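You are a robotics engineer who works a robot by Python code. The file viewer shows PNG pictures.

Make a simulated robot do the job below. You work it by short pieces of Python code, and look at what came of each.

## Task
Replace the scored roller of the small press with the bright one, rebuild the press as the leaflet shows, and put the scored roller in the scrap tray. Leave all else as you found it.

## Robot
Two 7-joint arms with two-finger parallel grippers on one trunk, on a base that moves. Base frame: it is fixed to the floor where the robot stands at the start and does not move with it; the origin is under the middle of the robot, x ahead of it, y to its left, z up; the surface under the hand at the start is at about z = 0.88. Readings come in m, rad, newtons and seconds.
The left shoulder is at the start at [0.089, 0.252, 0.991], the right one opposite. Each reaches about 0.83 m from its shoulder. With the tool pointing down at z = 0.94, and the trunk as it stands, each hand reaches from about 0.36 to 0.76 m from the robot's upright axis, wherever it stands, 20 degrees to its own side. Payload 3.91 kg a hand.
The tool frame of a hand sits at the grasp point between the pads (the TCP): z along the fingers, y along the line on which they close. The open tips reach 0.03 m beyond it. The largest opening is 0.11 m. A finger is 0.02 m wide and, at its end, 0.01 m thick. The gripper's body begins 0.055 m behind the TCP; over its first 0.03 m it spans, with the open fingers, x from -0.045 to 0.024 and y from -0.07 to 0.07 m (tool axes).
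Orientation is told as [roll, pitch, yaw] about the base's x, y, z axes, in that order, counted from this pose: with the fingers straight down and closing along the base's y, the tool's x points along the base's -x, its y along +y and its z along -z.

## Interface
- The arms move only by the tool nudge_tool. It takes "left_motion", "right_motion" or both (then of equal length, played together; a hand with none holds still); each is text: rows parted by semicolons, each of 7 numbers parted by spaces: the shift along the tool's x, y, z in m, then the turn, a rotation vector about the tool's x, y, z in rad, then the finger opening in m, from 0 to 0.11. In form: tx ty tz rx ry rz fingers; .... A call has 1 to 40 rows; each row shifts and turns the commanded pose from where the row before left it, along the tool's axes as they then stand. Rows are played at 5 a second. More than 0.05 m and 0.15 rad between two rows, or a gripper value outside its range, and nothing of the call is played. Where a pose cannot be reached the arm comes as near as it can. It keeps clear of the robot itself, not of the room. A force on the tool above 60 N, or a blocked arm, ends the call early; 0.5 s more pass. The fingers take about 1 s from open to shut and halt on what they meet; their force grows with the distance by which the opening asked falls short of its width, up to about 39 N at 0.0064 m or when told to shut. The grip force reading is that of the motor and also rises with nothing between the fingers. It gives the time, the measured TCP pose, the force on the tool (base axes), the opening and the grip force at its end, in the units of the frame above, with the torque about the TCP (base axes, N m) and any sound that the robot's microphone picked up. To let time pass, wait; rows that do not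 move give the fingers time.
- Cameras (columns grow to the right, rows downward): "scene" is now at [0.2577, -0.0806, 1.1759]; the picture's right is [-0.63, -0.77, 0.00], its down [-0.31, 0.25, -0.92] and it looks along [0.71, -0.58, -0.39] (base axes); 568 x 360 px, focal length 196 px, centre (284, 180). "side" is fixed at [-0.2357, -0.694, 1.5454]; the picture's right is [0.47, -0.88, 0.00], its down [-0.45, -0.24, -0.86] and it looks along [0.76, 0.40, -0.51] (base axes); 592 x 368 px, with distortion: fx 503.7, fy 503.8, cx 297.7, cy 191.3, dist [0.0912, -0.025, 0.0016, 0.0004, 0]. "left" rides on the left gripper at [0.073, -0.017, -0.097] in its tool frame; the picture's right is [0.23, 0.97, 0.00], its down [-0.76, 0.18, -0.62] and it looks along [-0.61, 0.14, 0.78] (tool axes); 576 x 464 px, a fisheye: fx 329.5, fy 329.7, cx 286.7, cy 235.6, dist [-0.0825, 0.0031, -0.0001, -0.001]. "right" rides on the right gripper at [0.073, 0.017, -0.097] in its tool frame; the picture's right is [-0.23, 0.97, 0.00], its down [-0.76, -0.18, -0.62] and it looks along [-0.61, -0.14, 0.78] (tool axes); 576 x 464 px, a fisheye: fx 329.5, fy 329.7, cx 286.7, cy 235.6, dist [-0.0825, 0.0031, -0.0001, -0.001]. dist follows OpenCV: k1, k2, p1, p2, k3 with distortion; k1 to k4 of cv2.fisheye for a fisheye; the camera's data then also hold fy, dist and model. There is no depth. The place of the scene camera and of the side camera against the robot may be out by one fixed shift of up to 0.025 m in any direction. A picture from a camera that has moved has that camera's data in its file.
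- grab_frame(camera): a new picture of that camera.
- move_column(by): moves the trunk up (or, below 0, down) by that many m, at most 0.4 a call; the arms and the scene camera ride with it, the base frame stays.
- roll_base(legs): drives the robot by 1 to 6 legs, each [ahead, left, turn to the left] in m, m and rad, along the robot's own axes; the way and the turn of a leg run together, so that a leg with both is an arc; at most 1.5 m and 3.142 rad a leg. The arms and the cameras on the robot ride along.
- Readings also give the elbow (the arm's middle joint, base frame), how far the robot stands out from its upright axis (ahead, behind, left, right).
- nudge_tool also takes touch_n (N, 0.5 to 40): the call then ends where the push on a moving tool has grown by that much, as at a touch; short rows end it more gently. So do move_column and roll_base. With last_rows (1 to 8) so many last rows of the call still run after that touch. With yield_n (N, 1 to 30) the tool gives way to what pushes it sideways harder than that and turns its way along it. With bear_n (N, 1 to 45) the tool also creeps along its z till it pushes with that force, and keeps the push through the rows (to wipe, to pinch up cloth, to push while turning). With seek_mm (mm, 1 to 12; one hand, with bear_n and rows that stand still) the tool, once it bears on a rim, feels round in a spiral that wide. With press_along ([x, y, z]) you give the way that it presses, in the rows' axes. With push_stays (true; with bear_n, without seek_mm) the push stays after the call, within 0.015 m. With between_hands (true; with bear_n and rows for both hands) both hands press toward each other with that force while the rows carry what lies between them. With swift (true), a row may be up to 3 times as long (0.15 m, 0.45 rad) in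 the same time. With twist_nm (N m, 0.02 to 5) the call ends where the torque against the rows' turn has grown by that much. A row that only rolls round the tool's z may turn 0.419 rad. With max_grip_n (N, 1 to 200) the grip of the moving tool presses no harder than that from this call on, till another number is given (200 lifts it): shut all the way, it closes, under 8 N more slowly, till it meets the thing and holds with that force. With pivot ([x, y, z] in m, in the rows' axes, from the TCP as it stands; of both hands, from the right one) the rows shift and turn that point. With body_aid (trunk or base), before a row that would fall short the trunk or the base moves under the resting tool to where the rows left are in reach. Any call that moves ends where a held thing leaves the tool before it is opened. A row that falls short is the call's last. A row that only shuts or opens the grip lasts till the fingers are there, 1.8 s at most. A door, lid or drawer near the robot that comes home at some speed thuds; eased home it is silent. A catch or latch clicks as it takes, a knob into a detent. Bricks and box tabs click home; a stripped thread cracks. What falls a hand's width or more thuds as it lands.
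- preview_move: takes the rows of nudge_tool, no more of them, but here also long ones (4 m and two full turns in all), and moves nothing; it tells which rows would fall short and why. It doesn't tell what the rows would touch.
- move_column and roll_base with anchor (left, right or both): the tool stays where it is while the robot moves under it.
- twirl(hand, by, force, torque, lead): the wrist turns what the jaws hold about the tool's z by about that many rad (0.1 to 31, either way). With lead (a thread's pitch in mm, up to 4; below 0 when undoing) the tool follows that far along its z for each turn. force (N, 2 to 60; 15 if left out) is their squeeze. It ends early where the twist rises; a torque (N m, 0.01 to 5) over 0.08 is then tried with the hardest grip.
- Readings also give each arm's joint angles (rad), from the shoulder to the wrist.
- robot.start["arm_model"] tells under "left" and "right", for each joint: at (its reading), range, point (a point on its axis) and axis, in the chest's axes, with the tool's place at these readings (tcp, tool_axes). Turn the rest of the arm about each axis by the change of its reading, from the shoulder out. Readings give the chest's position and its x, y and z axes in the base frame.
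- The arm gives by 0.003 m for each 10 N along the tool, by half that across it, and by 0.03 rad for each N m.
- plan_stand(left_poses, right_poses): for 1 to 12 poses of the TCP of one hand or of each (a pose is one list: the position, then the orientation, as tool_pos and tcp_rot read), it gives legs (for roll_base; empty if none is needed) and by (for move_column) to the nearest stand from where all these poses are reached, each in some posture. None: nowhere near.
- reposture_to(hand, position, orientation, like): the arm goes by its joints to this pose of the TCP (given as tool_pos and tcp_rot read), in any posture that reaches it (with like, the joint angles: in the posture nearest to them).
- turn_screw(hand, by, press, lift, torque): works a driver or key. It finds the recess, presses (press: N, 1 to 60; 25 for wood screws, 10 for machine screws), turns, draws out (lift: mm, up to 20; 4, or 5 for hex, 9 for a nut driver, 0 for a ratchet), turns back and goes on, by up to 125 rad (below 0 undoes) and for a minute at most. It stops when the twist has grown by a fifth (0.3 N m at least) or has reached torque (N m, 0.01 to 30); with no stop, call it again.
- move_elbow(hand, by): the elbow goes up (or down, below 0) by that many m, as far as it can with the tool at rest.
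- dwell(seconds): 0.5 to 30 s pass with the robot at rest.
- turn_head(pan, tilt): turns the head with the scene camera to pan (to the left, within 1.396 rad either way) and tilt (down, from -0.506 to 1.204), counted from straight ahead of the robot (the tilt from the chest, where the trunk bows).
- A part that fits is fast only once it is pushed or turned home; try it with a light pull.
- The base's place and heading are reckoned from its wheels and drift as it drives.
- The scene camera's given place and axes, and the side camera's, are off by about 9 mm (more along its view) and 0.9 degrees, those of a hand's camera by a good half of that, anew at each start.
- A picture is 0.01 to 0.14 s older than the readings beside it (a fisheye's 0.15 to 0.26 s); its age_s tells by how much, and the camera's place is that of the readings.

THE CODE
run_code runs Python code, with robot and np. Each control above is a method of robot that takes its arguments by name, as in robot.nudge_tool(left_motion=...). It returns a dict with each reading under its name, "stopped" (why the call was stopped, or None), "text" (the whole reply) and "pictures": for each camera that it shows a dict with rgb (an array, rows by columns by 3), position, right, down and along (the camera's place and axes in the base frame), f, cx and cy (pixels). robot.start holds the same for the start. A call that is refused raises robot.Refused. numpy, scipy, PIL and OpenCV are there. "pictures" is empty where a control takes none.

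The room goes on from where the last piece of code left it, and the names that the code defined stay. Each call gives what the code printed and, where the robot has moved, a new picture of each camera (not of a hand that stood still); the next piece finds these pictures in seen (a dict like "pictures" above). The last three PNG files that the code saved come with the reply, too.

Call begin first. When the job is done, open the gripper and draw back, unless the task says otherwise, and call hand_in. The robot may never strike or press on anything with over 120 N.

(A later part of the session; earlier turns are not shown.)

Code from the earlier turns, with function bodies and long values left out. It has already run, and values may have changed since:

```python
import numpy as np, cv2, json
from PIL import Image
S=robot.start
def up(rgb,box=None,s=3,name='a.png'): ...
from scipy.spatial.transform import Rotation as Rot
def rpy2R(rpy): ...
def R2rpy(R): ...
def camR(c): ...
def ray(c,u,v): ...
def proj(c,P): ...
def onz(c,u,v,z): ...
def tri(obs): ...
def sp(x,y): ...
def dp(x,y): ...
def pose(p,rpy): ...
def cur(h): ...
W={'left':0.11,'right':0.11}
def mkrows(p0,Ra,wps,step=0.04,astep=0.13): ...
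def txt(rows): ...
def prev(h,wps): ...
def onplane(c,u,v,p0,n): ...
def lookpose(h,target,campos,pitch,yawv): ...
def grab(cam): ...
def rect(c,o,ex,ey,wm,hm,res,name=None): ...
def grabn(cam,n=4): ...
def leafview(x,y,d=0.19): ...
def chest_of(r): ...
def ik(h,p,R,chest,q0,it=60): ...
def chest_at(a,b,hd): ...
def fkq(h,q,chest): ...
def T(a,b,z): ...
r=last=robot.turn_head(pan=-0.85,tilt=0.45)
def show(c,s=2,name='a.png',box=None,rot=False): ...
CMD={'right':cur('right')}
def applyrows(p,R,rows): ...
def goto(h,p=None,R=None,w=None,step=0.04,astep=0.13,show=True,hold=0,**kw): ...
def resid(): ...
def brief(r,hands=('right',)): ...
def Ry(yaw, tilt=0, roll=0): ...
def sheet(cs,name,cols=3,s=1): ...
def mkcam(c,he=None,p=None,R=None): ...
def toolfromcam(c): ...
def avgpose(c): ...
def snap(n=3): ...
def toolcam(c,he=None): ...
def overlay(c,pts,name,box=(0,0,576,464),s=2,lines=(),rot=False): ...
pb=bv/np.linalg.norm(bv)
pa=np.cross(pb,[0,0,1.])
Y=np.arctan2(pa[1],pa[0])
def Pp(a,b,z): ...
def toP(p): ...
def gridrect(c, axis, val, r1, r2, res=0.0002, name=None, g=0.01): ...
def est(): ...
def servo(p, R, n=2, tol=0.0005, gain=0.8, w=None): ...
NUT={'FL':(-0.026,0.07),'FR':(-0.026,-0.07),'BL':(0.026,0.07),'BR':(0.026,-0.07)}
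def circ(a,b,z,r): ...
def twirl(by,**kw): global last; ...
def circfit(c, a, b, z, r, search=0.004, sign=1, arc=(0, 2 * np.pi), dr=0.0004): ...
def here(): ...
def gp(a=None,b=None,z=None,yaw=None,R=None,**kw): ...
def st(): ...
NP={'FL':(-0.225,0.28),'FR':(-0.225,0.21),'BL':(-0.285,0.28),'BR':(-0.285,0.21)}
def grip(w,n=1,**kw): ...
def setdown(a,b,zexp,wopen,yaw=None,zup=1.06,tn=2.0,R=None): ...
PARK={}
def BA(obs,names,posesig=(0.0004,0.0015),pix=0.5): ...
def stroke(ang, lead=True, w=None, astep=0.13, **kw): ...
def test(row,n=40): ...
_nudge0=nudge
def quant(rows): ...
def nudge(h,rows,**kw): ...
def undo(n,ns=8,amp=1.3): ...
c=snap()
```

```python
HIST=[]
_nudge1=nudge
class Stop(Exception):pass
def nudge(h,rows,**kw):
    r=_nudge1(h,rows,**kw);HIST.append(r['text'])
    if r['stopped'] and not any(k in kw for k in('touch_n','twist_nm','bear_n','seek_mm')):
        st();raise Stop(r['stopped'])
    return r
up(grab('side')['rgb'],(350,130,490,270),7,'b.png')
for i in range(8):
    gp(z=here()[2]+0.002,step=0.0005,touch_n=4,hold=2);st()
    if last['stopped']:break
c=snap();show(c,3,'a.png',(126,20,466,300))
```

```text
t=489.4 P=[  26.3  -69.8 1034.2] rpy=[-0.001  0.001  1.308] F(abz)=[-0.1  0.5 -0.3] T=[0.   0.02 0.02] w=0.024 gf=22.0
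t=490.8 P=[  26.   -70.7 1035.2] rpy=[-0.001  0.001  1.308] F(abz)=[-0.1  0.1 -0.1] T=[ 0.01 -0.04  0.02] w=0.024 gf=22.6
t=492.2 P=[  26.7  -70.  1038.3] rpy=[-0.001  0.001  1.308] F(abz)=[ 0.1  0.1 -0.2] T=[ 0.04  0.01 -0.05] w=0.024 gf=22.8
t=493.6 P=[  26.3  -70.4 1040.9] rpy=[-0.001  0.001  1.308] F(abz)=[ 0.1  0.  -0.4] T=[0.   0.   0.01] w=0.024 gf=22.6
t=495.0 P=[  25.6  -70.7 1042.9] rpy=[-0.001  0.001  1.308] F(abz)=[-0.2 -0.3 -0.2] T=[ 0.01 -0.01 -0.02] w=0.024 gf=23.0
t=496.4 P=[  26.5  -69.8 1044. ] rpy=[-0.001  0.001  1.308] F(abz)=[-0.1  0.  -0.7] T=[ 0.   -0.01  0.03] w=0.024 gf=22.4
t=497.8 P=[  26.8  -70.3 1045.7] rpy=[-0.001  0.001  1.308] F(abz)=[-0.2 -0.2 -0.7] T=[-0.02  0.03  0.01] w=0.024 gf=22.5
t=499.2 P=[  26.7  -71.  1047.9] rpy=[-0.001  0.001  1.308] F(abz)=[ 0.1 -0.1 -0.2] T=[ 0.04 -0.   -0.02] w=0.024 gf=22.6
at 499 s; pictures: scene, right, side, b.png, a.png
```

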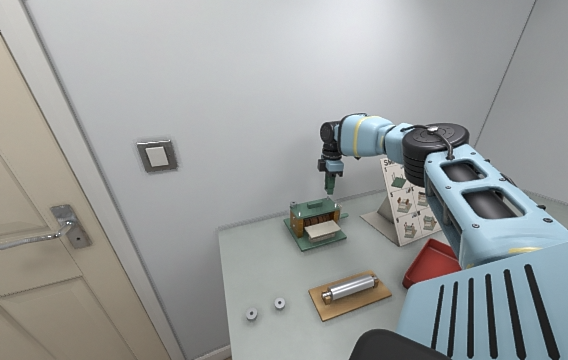

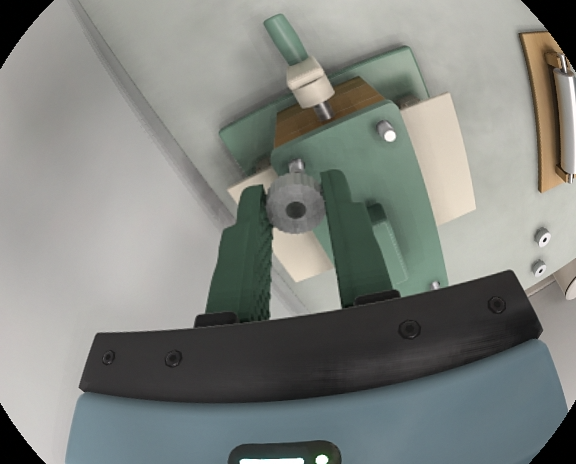

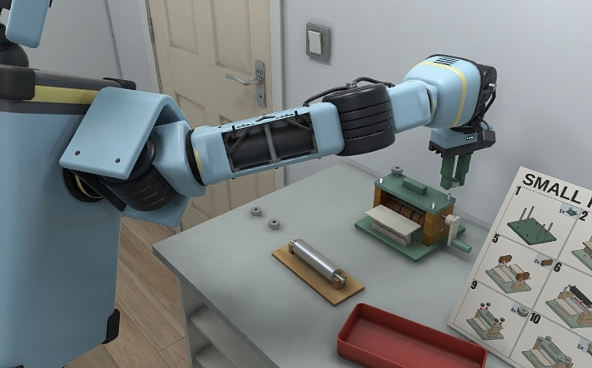

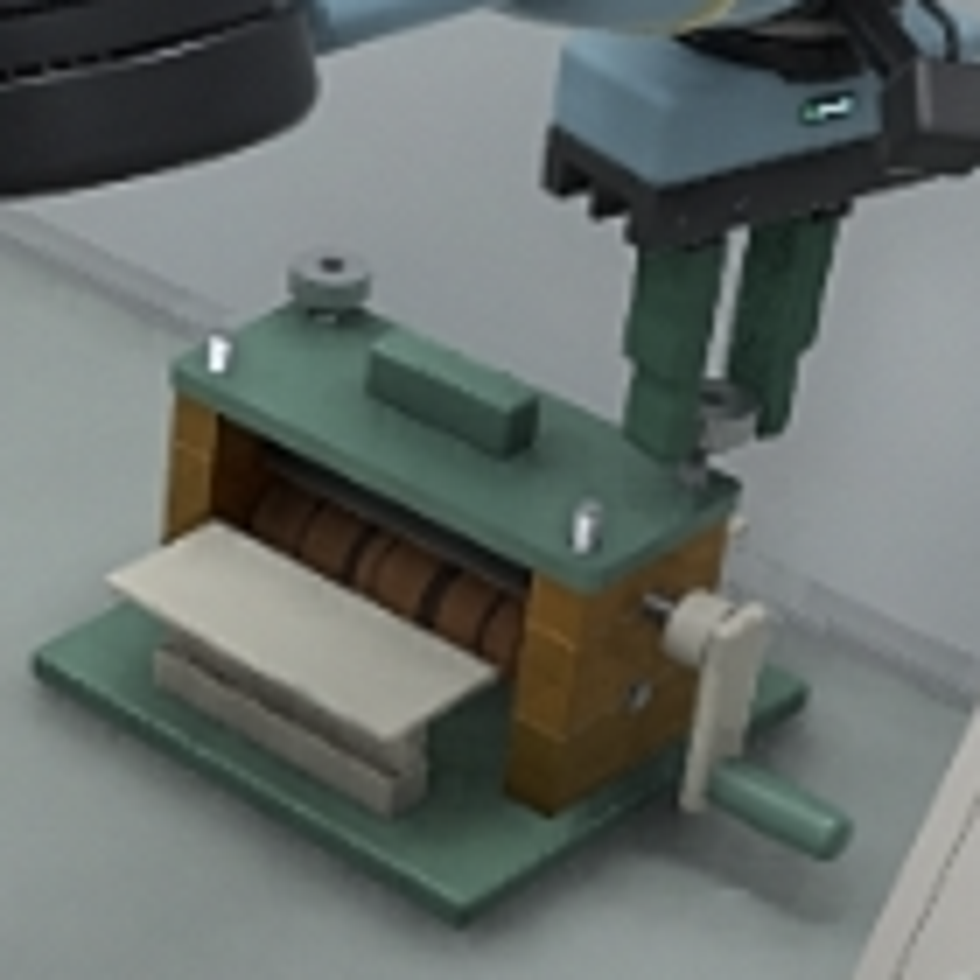

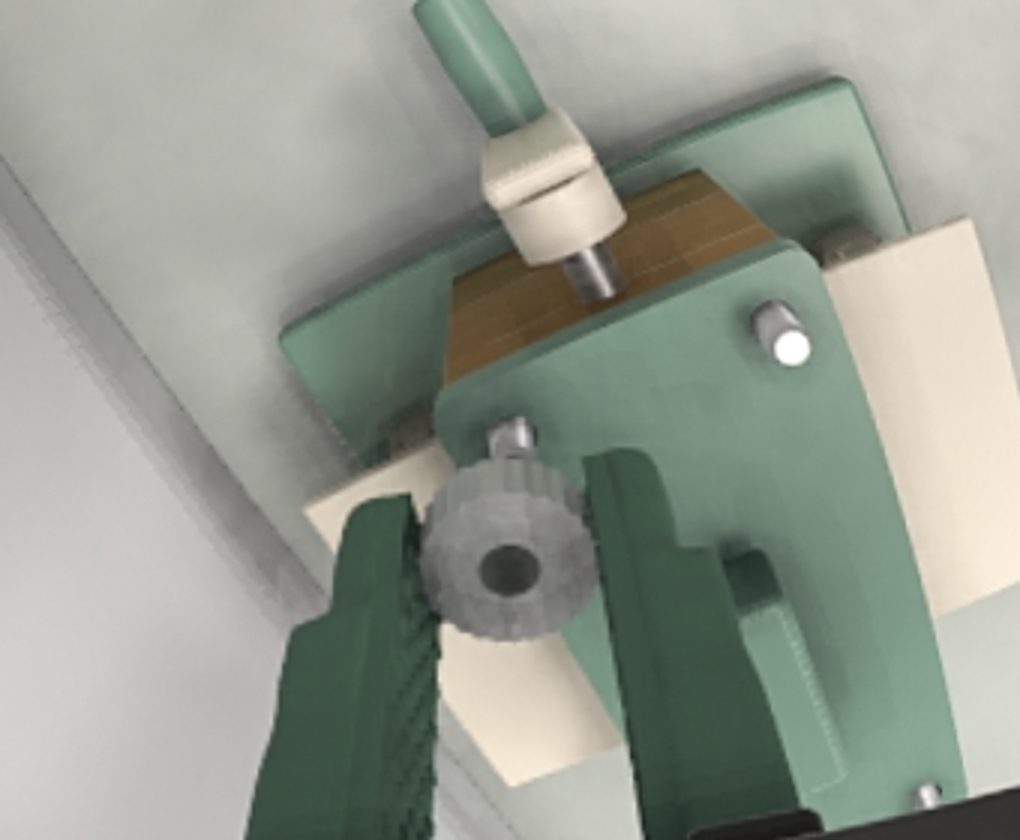

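```python
def held(wmin=0.005):
    if last['right_gripper_width']<wmin: st();raise Stop('not holding')
def setdown(a,b,zexp,wopen,yaw=None,zup=1.07,tn=2.0,R=None,step=0.025):
    if R is None: R=CMD['right'][1] if yaw is None else Ry(yaw)
    gp(a,b,zup,R=R,step=step,astep=0.1);held();gp(a,b,zexp+0.03,step=0.02);held();servo(Pp(a,b,zexp+0.006),R,n=1)
    gp(z=zexp-0.006,step=0.0007,touch_n=tn);st()
    if not last['stopped']: raise Stop('NO TOUCH')
    pe=est();grip(wopen);return pe
gp(z=1.07,step=0.008);held()
PARK['BR']=setdown(*NP['BR'],0.911,0.042,Y);print(toP(PARK['BR'][0]))
gp(z=0.95,step=0.01);gp(z=1.07)
gp(*NUT['BL'],1.07,yaw=Y);servo(Pp(*NUT['BL'],1.045),Ry(Y),n=1)
c=snap();overlay(c,[],'a.png',(176,70,426,290),4,lines=[circ(*NUT['BL'],1.002,0.013),circ(*NUT['BL'],1.002,0.0045)]);
```

```text
servo err mm (a,b,z) [ 0.4 -1.1 -0.3] [-2.4  3.6  0.9]
t=510.1 P=[-284.2  209.9  910.7] rpy=[-0.004  0.002  0.   ] F(abz)=[0.  0.  0.9] T=[ 0.04 -0.02  0.03] w=0.024 gf=22.7 stopped in row 12 (right hand): the force on the tool changed by as much as was asked; the commanded pose now lies on the row's line, as far along as the tool got
[-0.2845  0.21    0.9104]
servo err mm (a,b,z) [ 0.2 -0.1  0. ] [-2.5  3.7  1.8]
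at 518 s; pictures: scene, right, side, a.png
```

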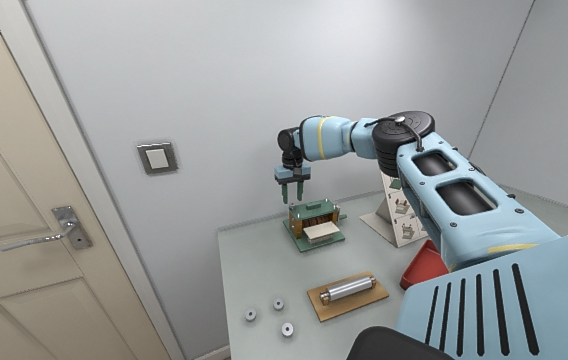

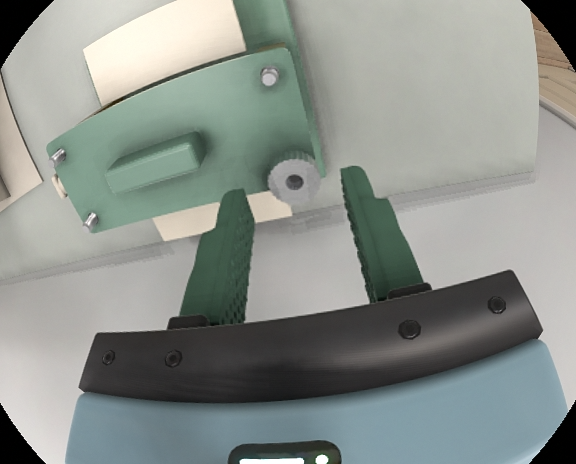

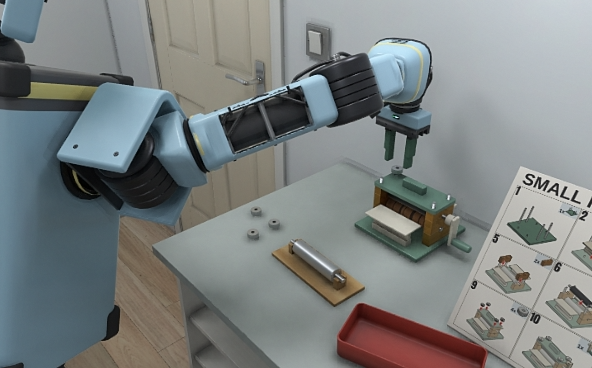

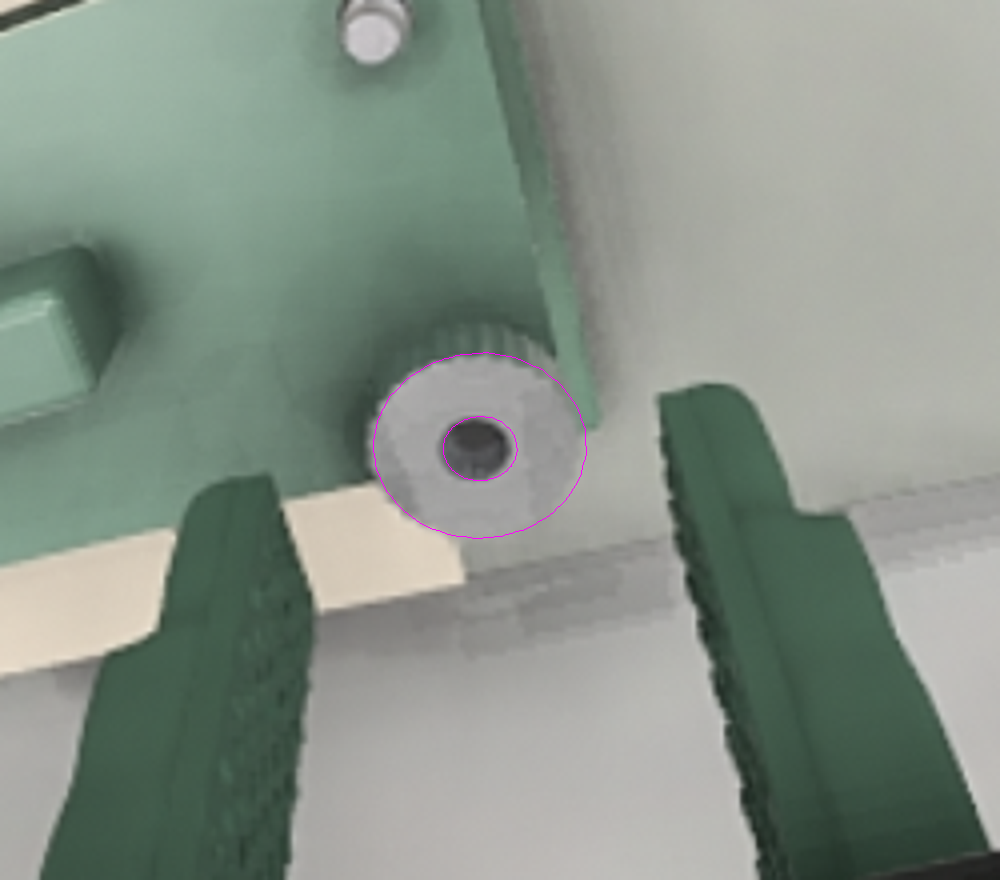

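```python
gp(z=1.020,w=0.038,step=0.008,hold=1);st()
stroke(-1.3,lead=False,w=0.038);grip(0.0,n=0,max_grip_n=25);stroke(2.6,w=0.0);st()
for i in range(9):
    gp(z=here()[2]+0.003,step=0.0007,touch_n=5,hold=2);st()
    if last['stopped']:break
c=snap();show(c,3,'a.png',(126,20,466,300))
```

```text
t=518.9 P=[  24.9   70.3 1020.7] rpy=[-0.004  0.003  0.001] F(abz)=[ 0.1 -0.3  0.2] T=[-0.03 -0.   -0.01] w=0.0384 gf=0.2
t=526.5 P=[  25.8   69.2 1020.3] rpy=[0.002 0.004 1.297] F(abz)=[ 1.7 -2.1 -0.8] T=[-0.05 -0.11 -0.09] w=0.0249 gf=24.2
t=528.1 P=[  25.7   70.2 1024.1] rpy=[0.004 0.004 1.297] F(abz)=[-0.1 -0.1 -0.4] T=[ 0.01 -0.02  0.01] w=0.0248 gf=24.1
t=529.7 P=[  25.1   70.3 1027.3] rpy=[0.004 0.004 1.297] F(abz)=[ 0.1 -0.2 -0.7] T=[ 0.03 -0.03  0.01] w=0.0248 gf=23.8
t=531.3 P=[  25.4   69.5 1029.8] rpy=[0.004 0.004 1.297] F(abz)=[-0.6  0.3 -0.4] T=[-0.    0.01  0.02] w=0.0248 gf=24.1
t=532.9 P=[  26.2   69.  1031.1] rpy=[0.004 0.004 1.297] F(abz)=[ 0.1 -0.4 -0.4] T=[0.03 0.   0.02] w=0.0248 gf=24.3
t=534.5 P=[  25.6   69.5 1034.4] rpy=[0.004 0.004 1.297] F(abz)=[ 0.1  0.  -0.9] T=[-0.01  0.01  0.01] w=0.0248 gf=24.3
t=536.1 P=[  25.    69.8 1038.6] rpy=[0.004 0.004 1.297] F(abz)=[-0.2  0.1 -0.4] T=[ 0.01  0.03 -0.01] w=0.0248 gf=23.9
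t=537.7 P=[  25.6   69.7 1041.3] rpy=[0.004 0.004 1.297] F(abz)=[ 0.3  0.3 -0. ] T=[-0.03 -0.01 -0.01] w=0.0248 gf=24.2
t=539.3 P=[  26.    70.7 1043.9] rpy=[0.004 0.004 1.297] F(abz)=[ 0.1 -0.1 -0.7] T=[0.02 0.03 0.01] w=0.0248 gf=23.7
t=540.9 P=[  25.9   69.1 1046.3] rpy=[0.004 0.004 1.297] F(abz)=[ 0.3  0.  -0. ] T=[-0.04  0.01 -0.01] w=0.0248 gf=23.4
at 541 s; pictures: scene, right, side, a.png
```

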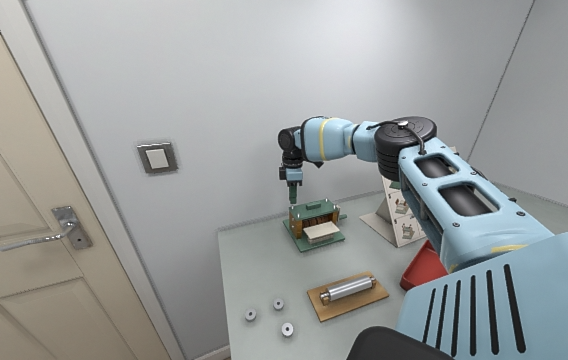

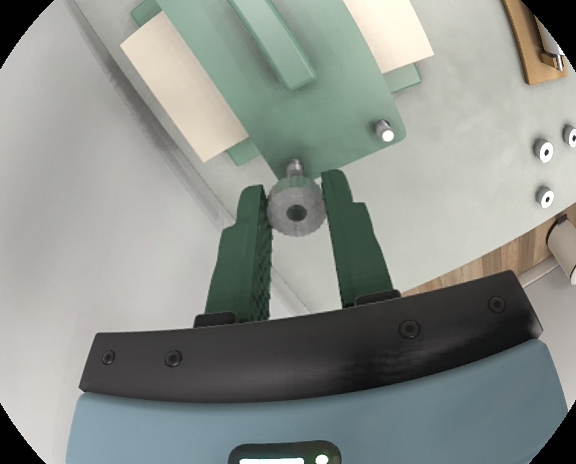

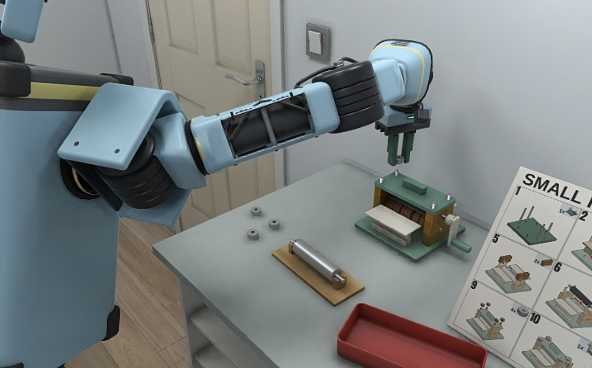

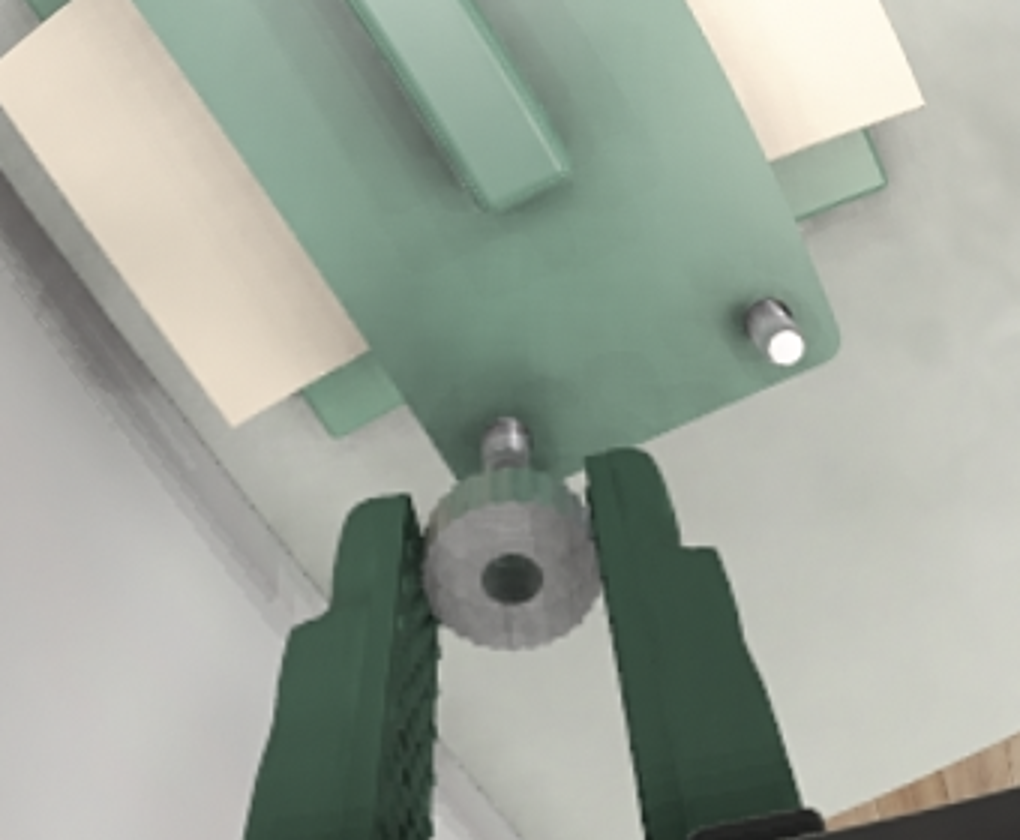

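```python
gp(z=1.07,step=0.006);held()
PARK['BL']=setdown(*NP['BL'],0.9105,0.042,Y);print(toP(PARK['BL'][0]))
gp(z=0.95,step=0.01);gp(z=1.07)
YA=Y+np.pi/2
gp(0,0,1.07,yaw=YA,w=0.035);servo(Pp(0,0,1.045),Ry(YA),n=1)
c=snap();gridrect(c,'z',1.002,(-0.09,0.09),(-0.05,0.05),res=0.00015,name='a.png');
```

```text
servo err mm (a,b,z) [0.6 1.1 0.1] [ 0.3  1.2 -0.4]
t=552.4 P=[-283.4  280.   910.2] rpy=[0. 0. 0.] F(abz)=[0.6 0.4 0.6] T=[-0.02  0.    0.  ] w=0.0248 gf=23.5 stopped in row 13 (right hand): the force on the tool changed by as much as was asked; the commanded pose now lies on the row's line, as far along as the tool got
[-0.2834  0.2799  0.9103]
servo err mm (a,b,z) [ 1.4 -0.4 -0. ] [-0.9  3.  -1.3]
at 561 s; pictures: scene, right, side, a.png
```

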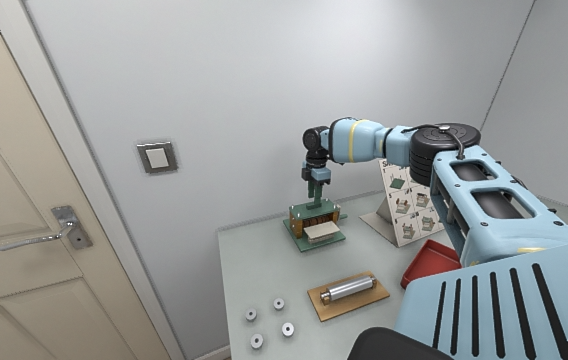

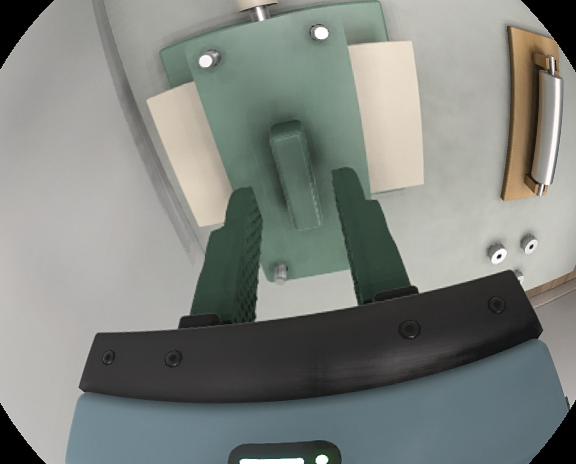

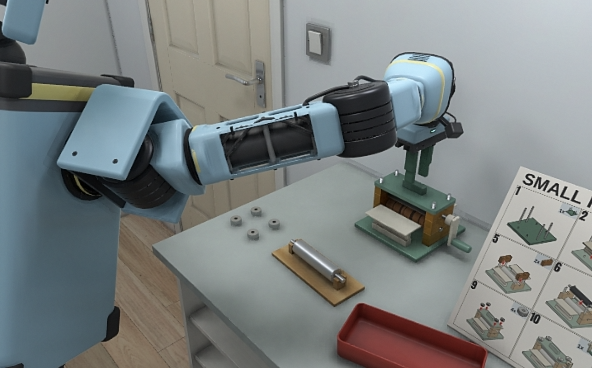

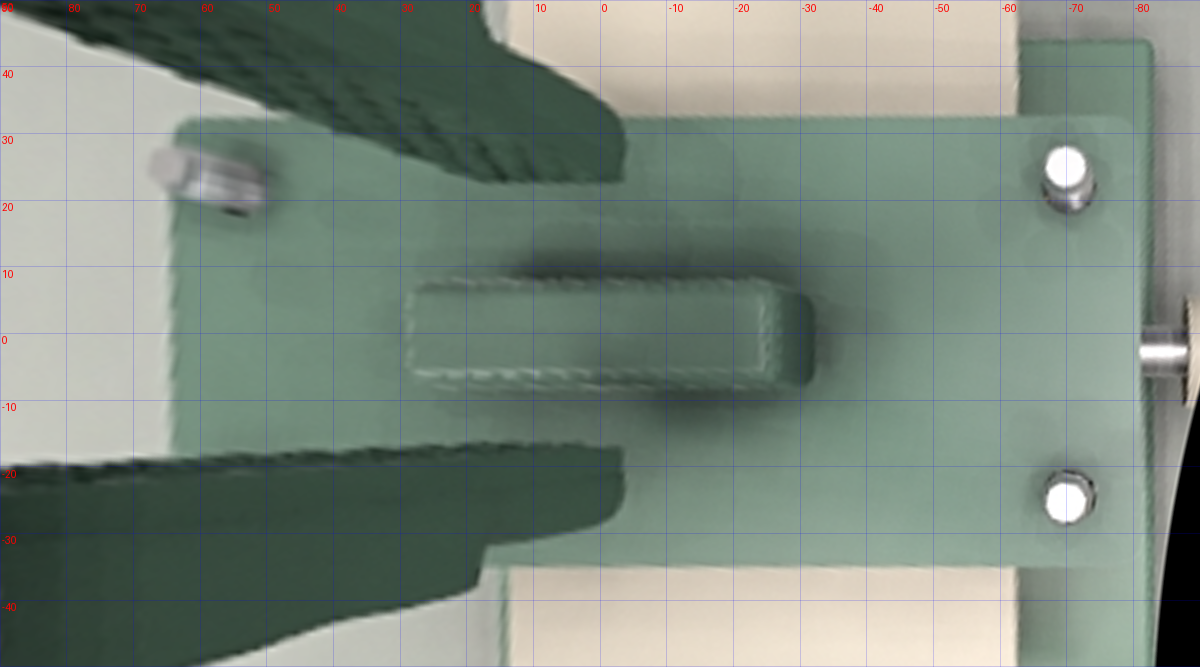

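```python
REF={}
gp(z=1.0175,step=0.008,hold=1);servo(Pp(0,0,1.0175),Ry(YA),n=2);st()
grip(0.0,max_grip_n=200);st();REF['plate_seat']=snap()
def lift(n,dz=0.003,step=0.0007,tn=12):
    for i in range(n):
        gp(z=here()[2]+dz,step=step,touch_n=tn,hold=2);st()
        if last['stopped']:break
lift(7)
c=snap();REF['plate_up']=c
```

```text
servo err mm (a,b,z) [ 0.5 -0.8 -0.2] [-0.7  2.3 -1.5]
t=563.9 P=[   0.7   -0.8 1016.9] rpy=[0.001 0.001 1.569] F(abz)=[-0.6  0.1  0.1] T=[-0.01 -0.    0.  ] w=0.0348 gf=0.0
t=565.2 P=[  -0.1    0.8 1017.4] rpy=[0.001 0.002 1.569] F(abz)=[-0.6 -0.1 -0.1] T=[-0.01 -0.02  0.02] w=0.0153 gf=38.9
t=567.3 P=[   0.4   -1.  1020.5] rpy=[0.001 0.001 1.569] F(abz)=[ 0.1 -0.1 -1.1] T=[-0.   -0.02  0.  ] w=0.0153 gf=39.1
t=568.9 P=[  -1.3   -0.8 1023.9] rpy=[0.001 0.002 1.567] F(abz)=[ 1.4 -1.7 -3.7] T=[-0.07 -0.03 -0.06] w=0.0153 gf=39.4
t=570.5 P=[   0.5   -0.2 1026.4] rpy=[0.001 0.001 1.569] F(abz)=[-0.2  0.3 -2.7] T=[0.01 0.   0.04] w=0.0153 gf=39.1
t=572.1 P=[  -1.6    0.3 1030. ] rpy=[0.001 0.002 1.569] F(abz)=[ 0.   0.1 -3.1] T=[-0.01 -0.01  0.03] w=0.0153 gf=39.1
t=574.1 P=[  -0.1    0.5 1033. ] rpy=[0.001 0.001 1.569] F(abz)=[-0.2  0.  -2.7] T=[-0.01 -0.   -0.01] w=0.0153 gf=38.6
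t=575.7 P=[  -1.3   -0.6 1035.1] rpy=[0.001 0.001 1.569] F(abz)=[-0.1  0.1 -2.6] T=[-0.01  0.04  0.02] w=0.0153 gf=39.1
t=577.3 P=[  -1.7   -0.1 1038.6] rpy=[0.001 0.001 1.569] F(abz)=[-0.8  0.3 -3.1] T=[-0.03 -0.    0.01] w=0.0153 gf=38.8
at 577 s; pictures: scene, right, side
```

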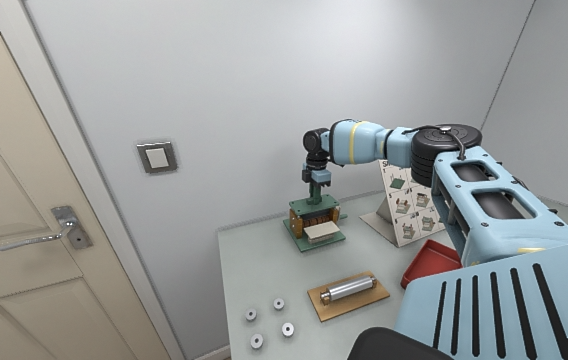

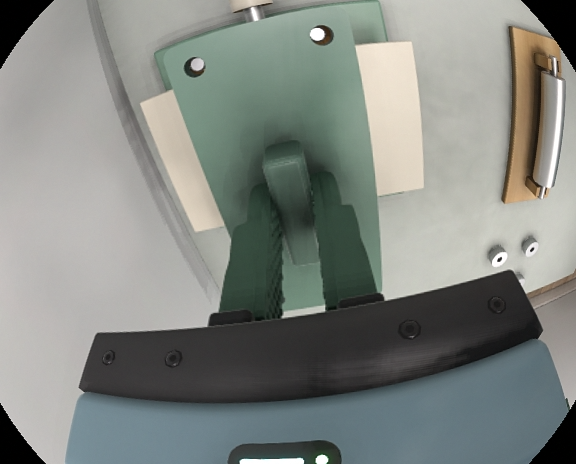

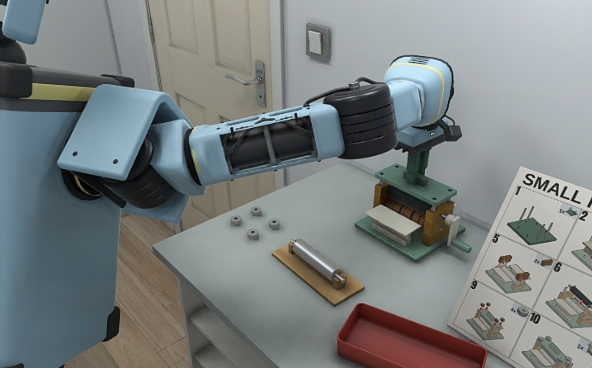

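```python
lift(2,0.004);gp(z=1.08,step=0.008);held()
prev('right',[(Pp(0.02,0.235,1.08),Ry(YA)),(Pp(0.02,0.235,0.92),Ry(YA))])
PARK['plate']=setdown(0.02,0.235,0.9215,0.035,YA,zup=1.08,tn=3,step=0.02);print(toP(PARK['plate'][0]))
gp(z=0.96,step=0.01);gp(z=1.08);gp(0,0.02,1.08,w=0.095,hold=2)
c=snap();gridrect(c,'z',0.976,(-0.13,0.09),(-0.06,0.06),res=0.00018,name='a.png');
```

```text
t=579.1 P=[  -0.3   -0.  1043. ] rpy=[0.001 0.001 1.569] F(abz)=[ 0.6 -0.2 -3.6] T=[ 0.04  0.01 -0.02] w=0.0153 gf=39.4
t=580.9 P=[  -1.1    0.1 1046.4] rpy=[0.001 0.001 1.569] F(abz)=[ 0.3 -0.2 -3.2] T=[-0.02  0.   -0.01] w=0.0153 gf=39.2
every row is in reach
servo err mm (a,b,z) [-0.1  0.1 -1.3] [-4.6 -3.1 -1.7]
t=592.3 P=[ 18.9 234.3 921.1] rpy=[-0.002  0.002  1.568] F(abz)=[-0.7 -0.3 -2.2] T=[0.1  0.05 0.04] w=0.0153 gf=38.8 stopped in row 16 (right hand): the force on the tool changed by as much as was asked; the commanded pose now lies on the row's line, as far along as the tool got
[0.0187 0.2343 0.9203]
at 598 s; pictures: scene, right, side, a.png
```

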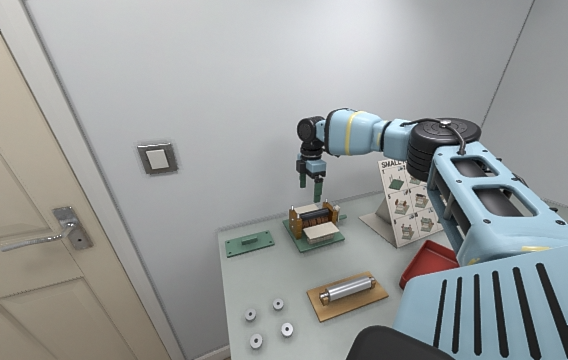

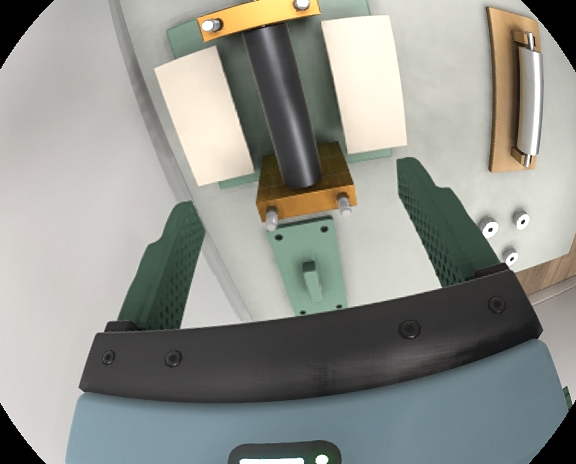

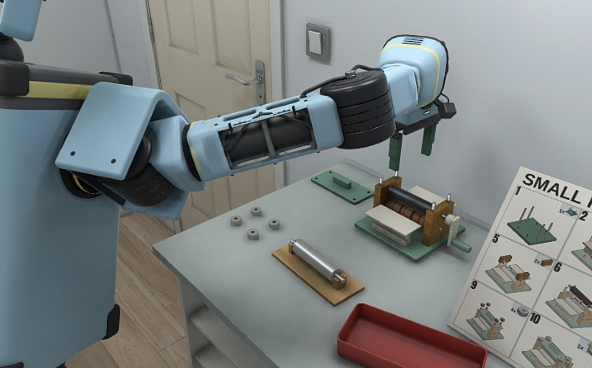

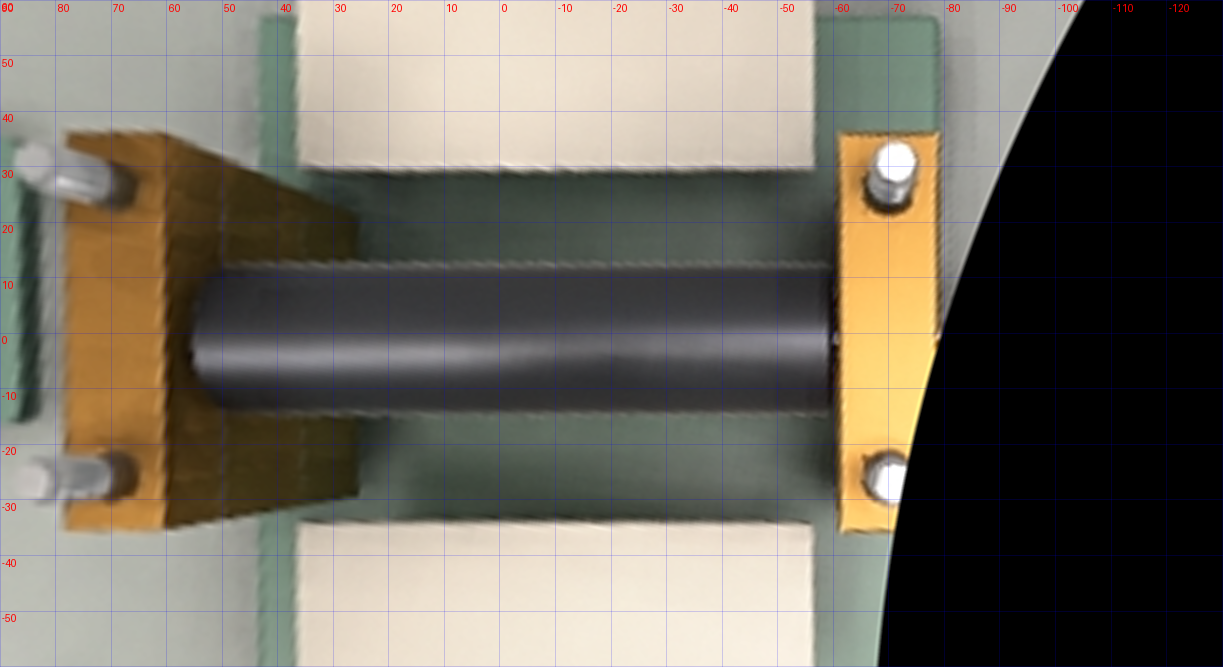

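```python
def takeblock(name,b,z,ztop):
    gp(0,b,1.07,yaw=YA,w=0.088);servo(Pp(0,b,z+0.03),Ry(YA),n=1)
    gp(z=z,step=0.005,touch_n=5,hold=1)
    if last['stopped']:st();raise Stop('touch')
    servo(Pp(0,b,z),Ry(YA),n=2);REF[name+'_pre']=snap()
    grip(0.0,max_grip_n=30);st();REF[name+'_seat']=snap()
    while here()[2]<ztop:
        gp(z=here()[2]+0.006,step=0.001,touch_n=10,hold=2);st();held()
        if last['stopped']:raise Stop('touch')
    REF[name+'_up']=snap()
takeblock('topL',0.07,0.9885,1.04)
```

```text
servo err mm (a,b,z) [-0.6 -0.9  0.2] [-2.2 -2.6 -2.2]
servo err mm (a,b,z) [ 0.4  0.  -0.1] [ 7.2 -2.6 -1.9]
t=605.9 P=[  0.8  70.4 989. ] rpy=[-0.002 -0.008  1.568] F(abz)=[ 0.  -0.1 -0. ] T=[0.06 0.04 0.04] w=0.0716 gf=26.7
t=607.7 P=[  0.9  70.2 993. ] rpy=[-0.002 -0.008  1.568] F(abz)=[-0.4  0.4 -2. ] T=[-0.01 -0.01 -0.02] w=0.0716 gf=26.6
t=609.5 P=[ -0.7  69.9 999. ] rpy=[-0.003 -0.008  1.568] F(abz)=[ 1.3 -0.3 -1.9] T=[-0.01 -0.    0.01] w=0.0716 gf=26.7
t=611.3 P=[  -0.4   69.  1006.2] rpy=[-0.002 -0.008  1.568] F(abz)=[-0.1  0.2 -2. ] T=[ 0.    0.   -0.02] w=0.0716 gf=26.7
t=613.1 P=[   0.2   69.8 1012.3] rpy=[-0.003 -0.008  1.568] F(abz)=[ 0.2  0.2 -2. ] T=[-0.03  0.03 -0.01] w=0.0716 gf=26.3
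t=614.9 P=[  -0.9   67.9 1017.8] rpy=[-0.003 -0.008  1.568] F(abz)=[-0.3  0.2 -2.2] T=[ 0.   -0.01 -0.02] w=0.0716 gf=26.6
t=616.7 P=[  -0.1   68.8 1024.4] rpy=[-0.003 -0.008  1.568] F(abz)=[-0.3  0.  -2.3] T=[ 0.01 -0.02  0.02] w=0.0716 gf=26.7
t=618.5 P=[  -0.5   69.5 1030.5] rpy=[-0.003 -0.008  1.568] F(abz)=[-0.2 -0.1 -1.8] T=[-0.01  0.05  0.01] w=0.0716 gf=26.7
t=620.3 P=[  -1.6   70.6 1034.9] rpy=[-0.003 -0.008  1.568] F(abz)=[-0.1  0.1 -1.8] T=[-0.01 -0.    0.01] w=0.0716 gf=26.7
t=622.2 P=[  -1.8   68.  1042.3] rpy=[-0.002 -0.008  1.568] F(abz)=[-0.   0.3 -2.4] T=[-0.01 -0.    0.03] w=0.0716 gf=26.9
at 622 s; pictures: scene, right, side
```

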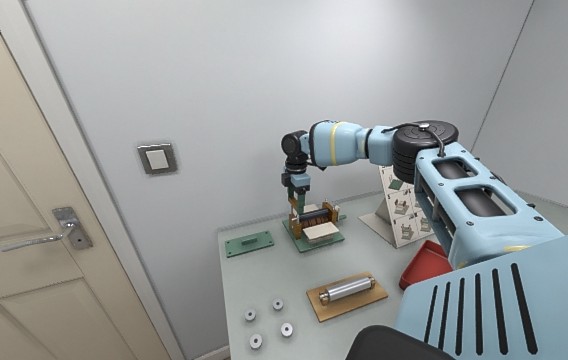

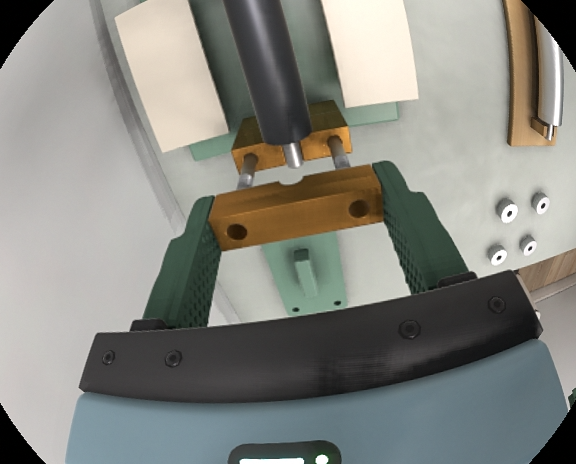

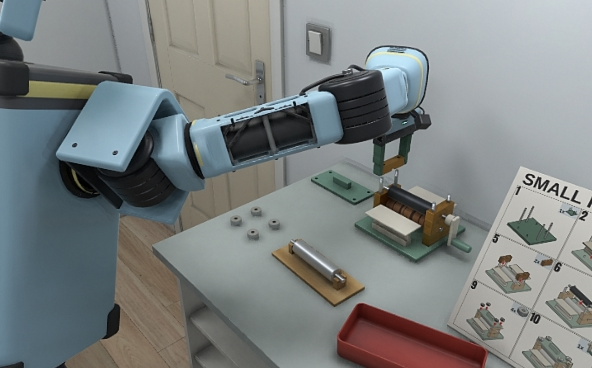

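```python
gp(z=1.07,step=0.008)
BP={'topL':(-0.12,0.29),'topR':(-0.12,0.245),'midL':(-0.12,0.20),'midR':(-0.12,0.155)}
def st():
    r=last;F=np.array(r.get('right_mean force',r['right_ft_force']));Tq=np.array(r['right_torque']);p,R=cur('right')
    known=set(S.keys())|{'left_mean force','right_mean force','stops so far',"right joints allow a turn about the tool's z of"}
    ex=[l[:22]+'..touch' if 'as much as was asked' in l and 'force' in l else l for l in r['text'].split('\n') if l.split(':')[0] not in known]
    print(f"t={r['clock']} P={np.round(toP(p)*1000,1)} rpy={np.round(np.array(r['right_tcp_rot'])-[0,0,Y],3)} F={np.round([F@pa,F@pb,F[2]],1)} T={np.round([Tq@pa,Tq@pb,Tq[2]],2)} w={r['right_gripper_width']} gf={r['right_grip_force']}",*ex)
PARK['topL']=setdown(*BP['topL'],0.9125,0.088,YA,tn=3,step=0.02);print(toP(PARK['topL'][0]))
gp(z=0.96,step=0.01);gp(z=1.07)
takeblock('topR',-0.07,0.9885,1.04)
```

```text
t=624.8 P=[ -33.9  133.3 1070.3] rpy=[-0.006 -0.004  1.57 ] F=[-0.3  0.7  0.3] T=[ 0.   -0.01  0.02] w=0.0438 gf=0.0 heard: thud stopped in row 6 (right hand): the held thing left the tool; the commanded pose is now the measured one
Traceback (most recent call last):
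  File "code42", line 6, in setdown
    gp(a,b,zup,R=R,step=step,astep=0.1);held();gp(a,b,zexp+0.03,step=0.02);held();servo(Pp(a,b,zexp+0.006),R,n=1)
    ~~^^^^^^^^^^^^^^^^^^^^^^^^^^^^^^^^^
  File "code30", line 8, in gp
    return goto('right',p,R,**kw)
  File "code18", line 23, in goto
    r=nudge(h,rows[:40],**kw);rows=rows[40:]
  File "code41", line 8, in nudge
    st();raise Stop(r['stopped'])
         ^^^^^^^^^^^^^^^^^^^^^^^^
Stop: stopped in row 6 (right hand): the held thing left the tool; the commanded pose is now the measured one
at 625 s; pictures: scene, right, side
```

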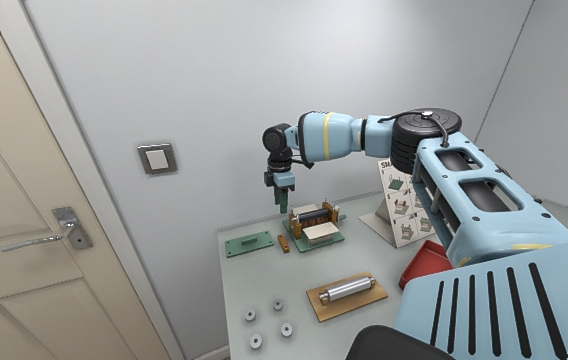

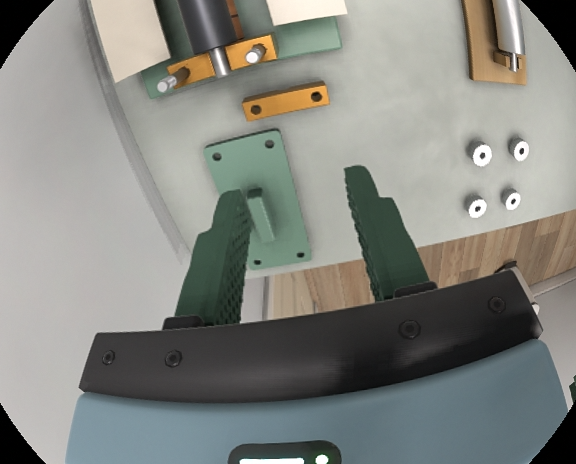

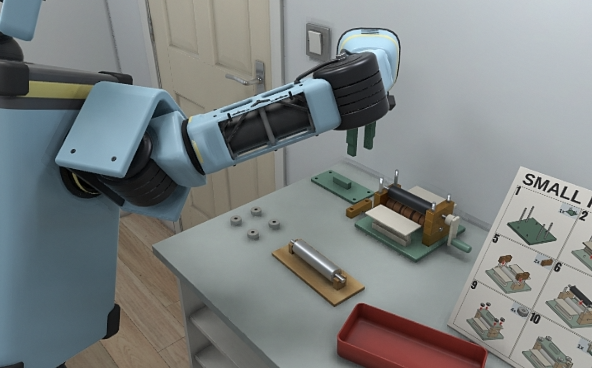

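```python
for t in HIST[-3:]: print([l for l in t.split('\n') if not l.startswith(('left','chest','head','stands','robot','trunk'))])
im=Image.new('RGB',(1200,1200))
for i,k in enumerate(['topL_pre','topL_seat','topL_up']):
    im.paste(Image.fromarray(REF[k]['rgb']).crop((150,150,450,250)).resize((1200,400),Image.BICUBIC),(0,400*i))
im.save('a.png')
W['right']=0.088
gp(-0.02,0.16,1.04,yaw=YA,w=0.088,hold=2);c=snap();gridrect(c,'z',0.8995,(0.04,0.22),(-0.09,0.07),res=0.00018,name='b.png');
```

```text
['clock: 622.2', 'right_tool_pos: [0.7472, -0.4184, 1.0423]', 'right_tcp_rot: [-0.002, -0.008, 1.194]', 'right_ft_force: [-0.4, 0.0, -2.2]', 'right_mean force: [0.08, 0.25, -2.38]', 'right_torque: [-0.01, 0.0, 0.03]', 'right_gripper_width: 0.0716', 'right_grip_force: 26.9', 'right_joint angles: [-0.67, 2.051, 0.831, 1.251, 1.885, -1.417, -1.018]', 'right_elbow: [0.444, -0.446, 1.2692]', "right joints allow a turn about the tool's z of: [4.363, -1.92]", 'stops so far: 2, the hardest at 88 N']
['clock: 623.3', 'right_tool_pos: [0.749, -0.4184, 1.0698]', 'right_tcp_rot: [-0.003, -0.008, 1.194]', 'right_ft_force: [-0.1, -0.3, -2.2]', 'right_torque: [-0.01, -0.02, 0.01]', 'right_gripper_width: 0.0716', 'right_grip_force: 26.6', 'right_joint angles: [-0.625, 2.063, 0.838, 1.23, 1.894, -1.475, -1.026]', 'right_elbow: [0.4398, -0.4434, 1.2783]', "right joints allow a turn about the tool's z of: [4.363, -1.92]", 'stops so far: 2, the hardest at 88 N']
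['clock: 624.8', 'right_tool_pos: [0.7412, -0.3459, 1.0703]', 'right_tcp_rot: [-0.006, -0.004, 1.196]', 'right_ft_force: [0.0, 0.7, 0.3]', 'right_torque: [0.0, -0.01, 0.02]', 'right_gripper_width: 0.0438', 'right_grip_force: 0.0', 'right_joint angles: [-0.585, 2.101, 0.829, 1.433, 1.895, -1.438, -0.808]', 'right_elbow: [0.4453, -0.4339, 1.2917]', "right joints allow a turn about the tool's z of: [4.189, -2.094]", 'heard: thud', 'stops so far: 2, the hardest at 88 N', 'stopped in row 6 (right hand): the held thing left the tool; the commanded pose is now the measured one']
at 627 s; pictures: scene, right, side, a.png, b.png
```

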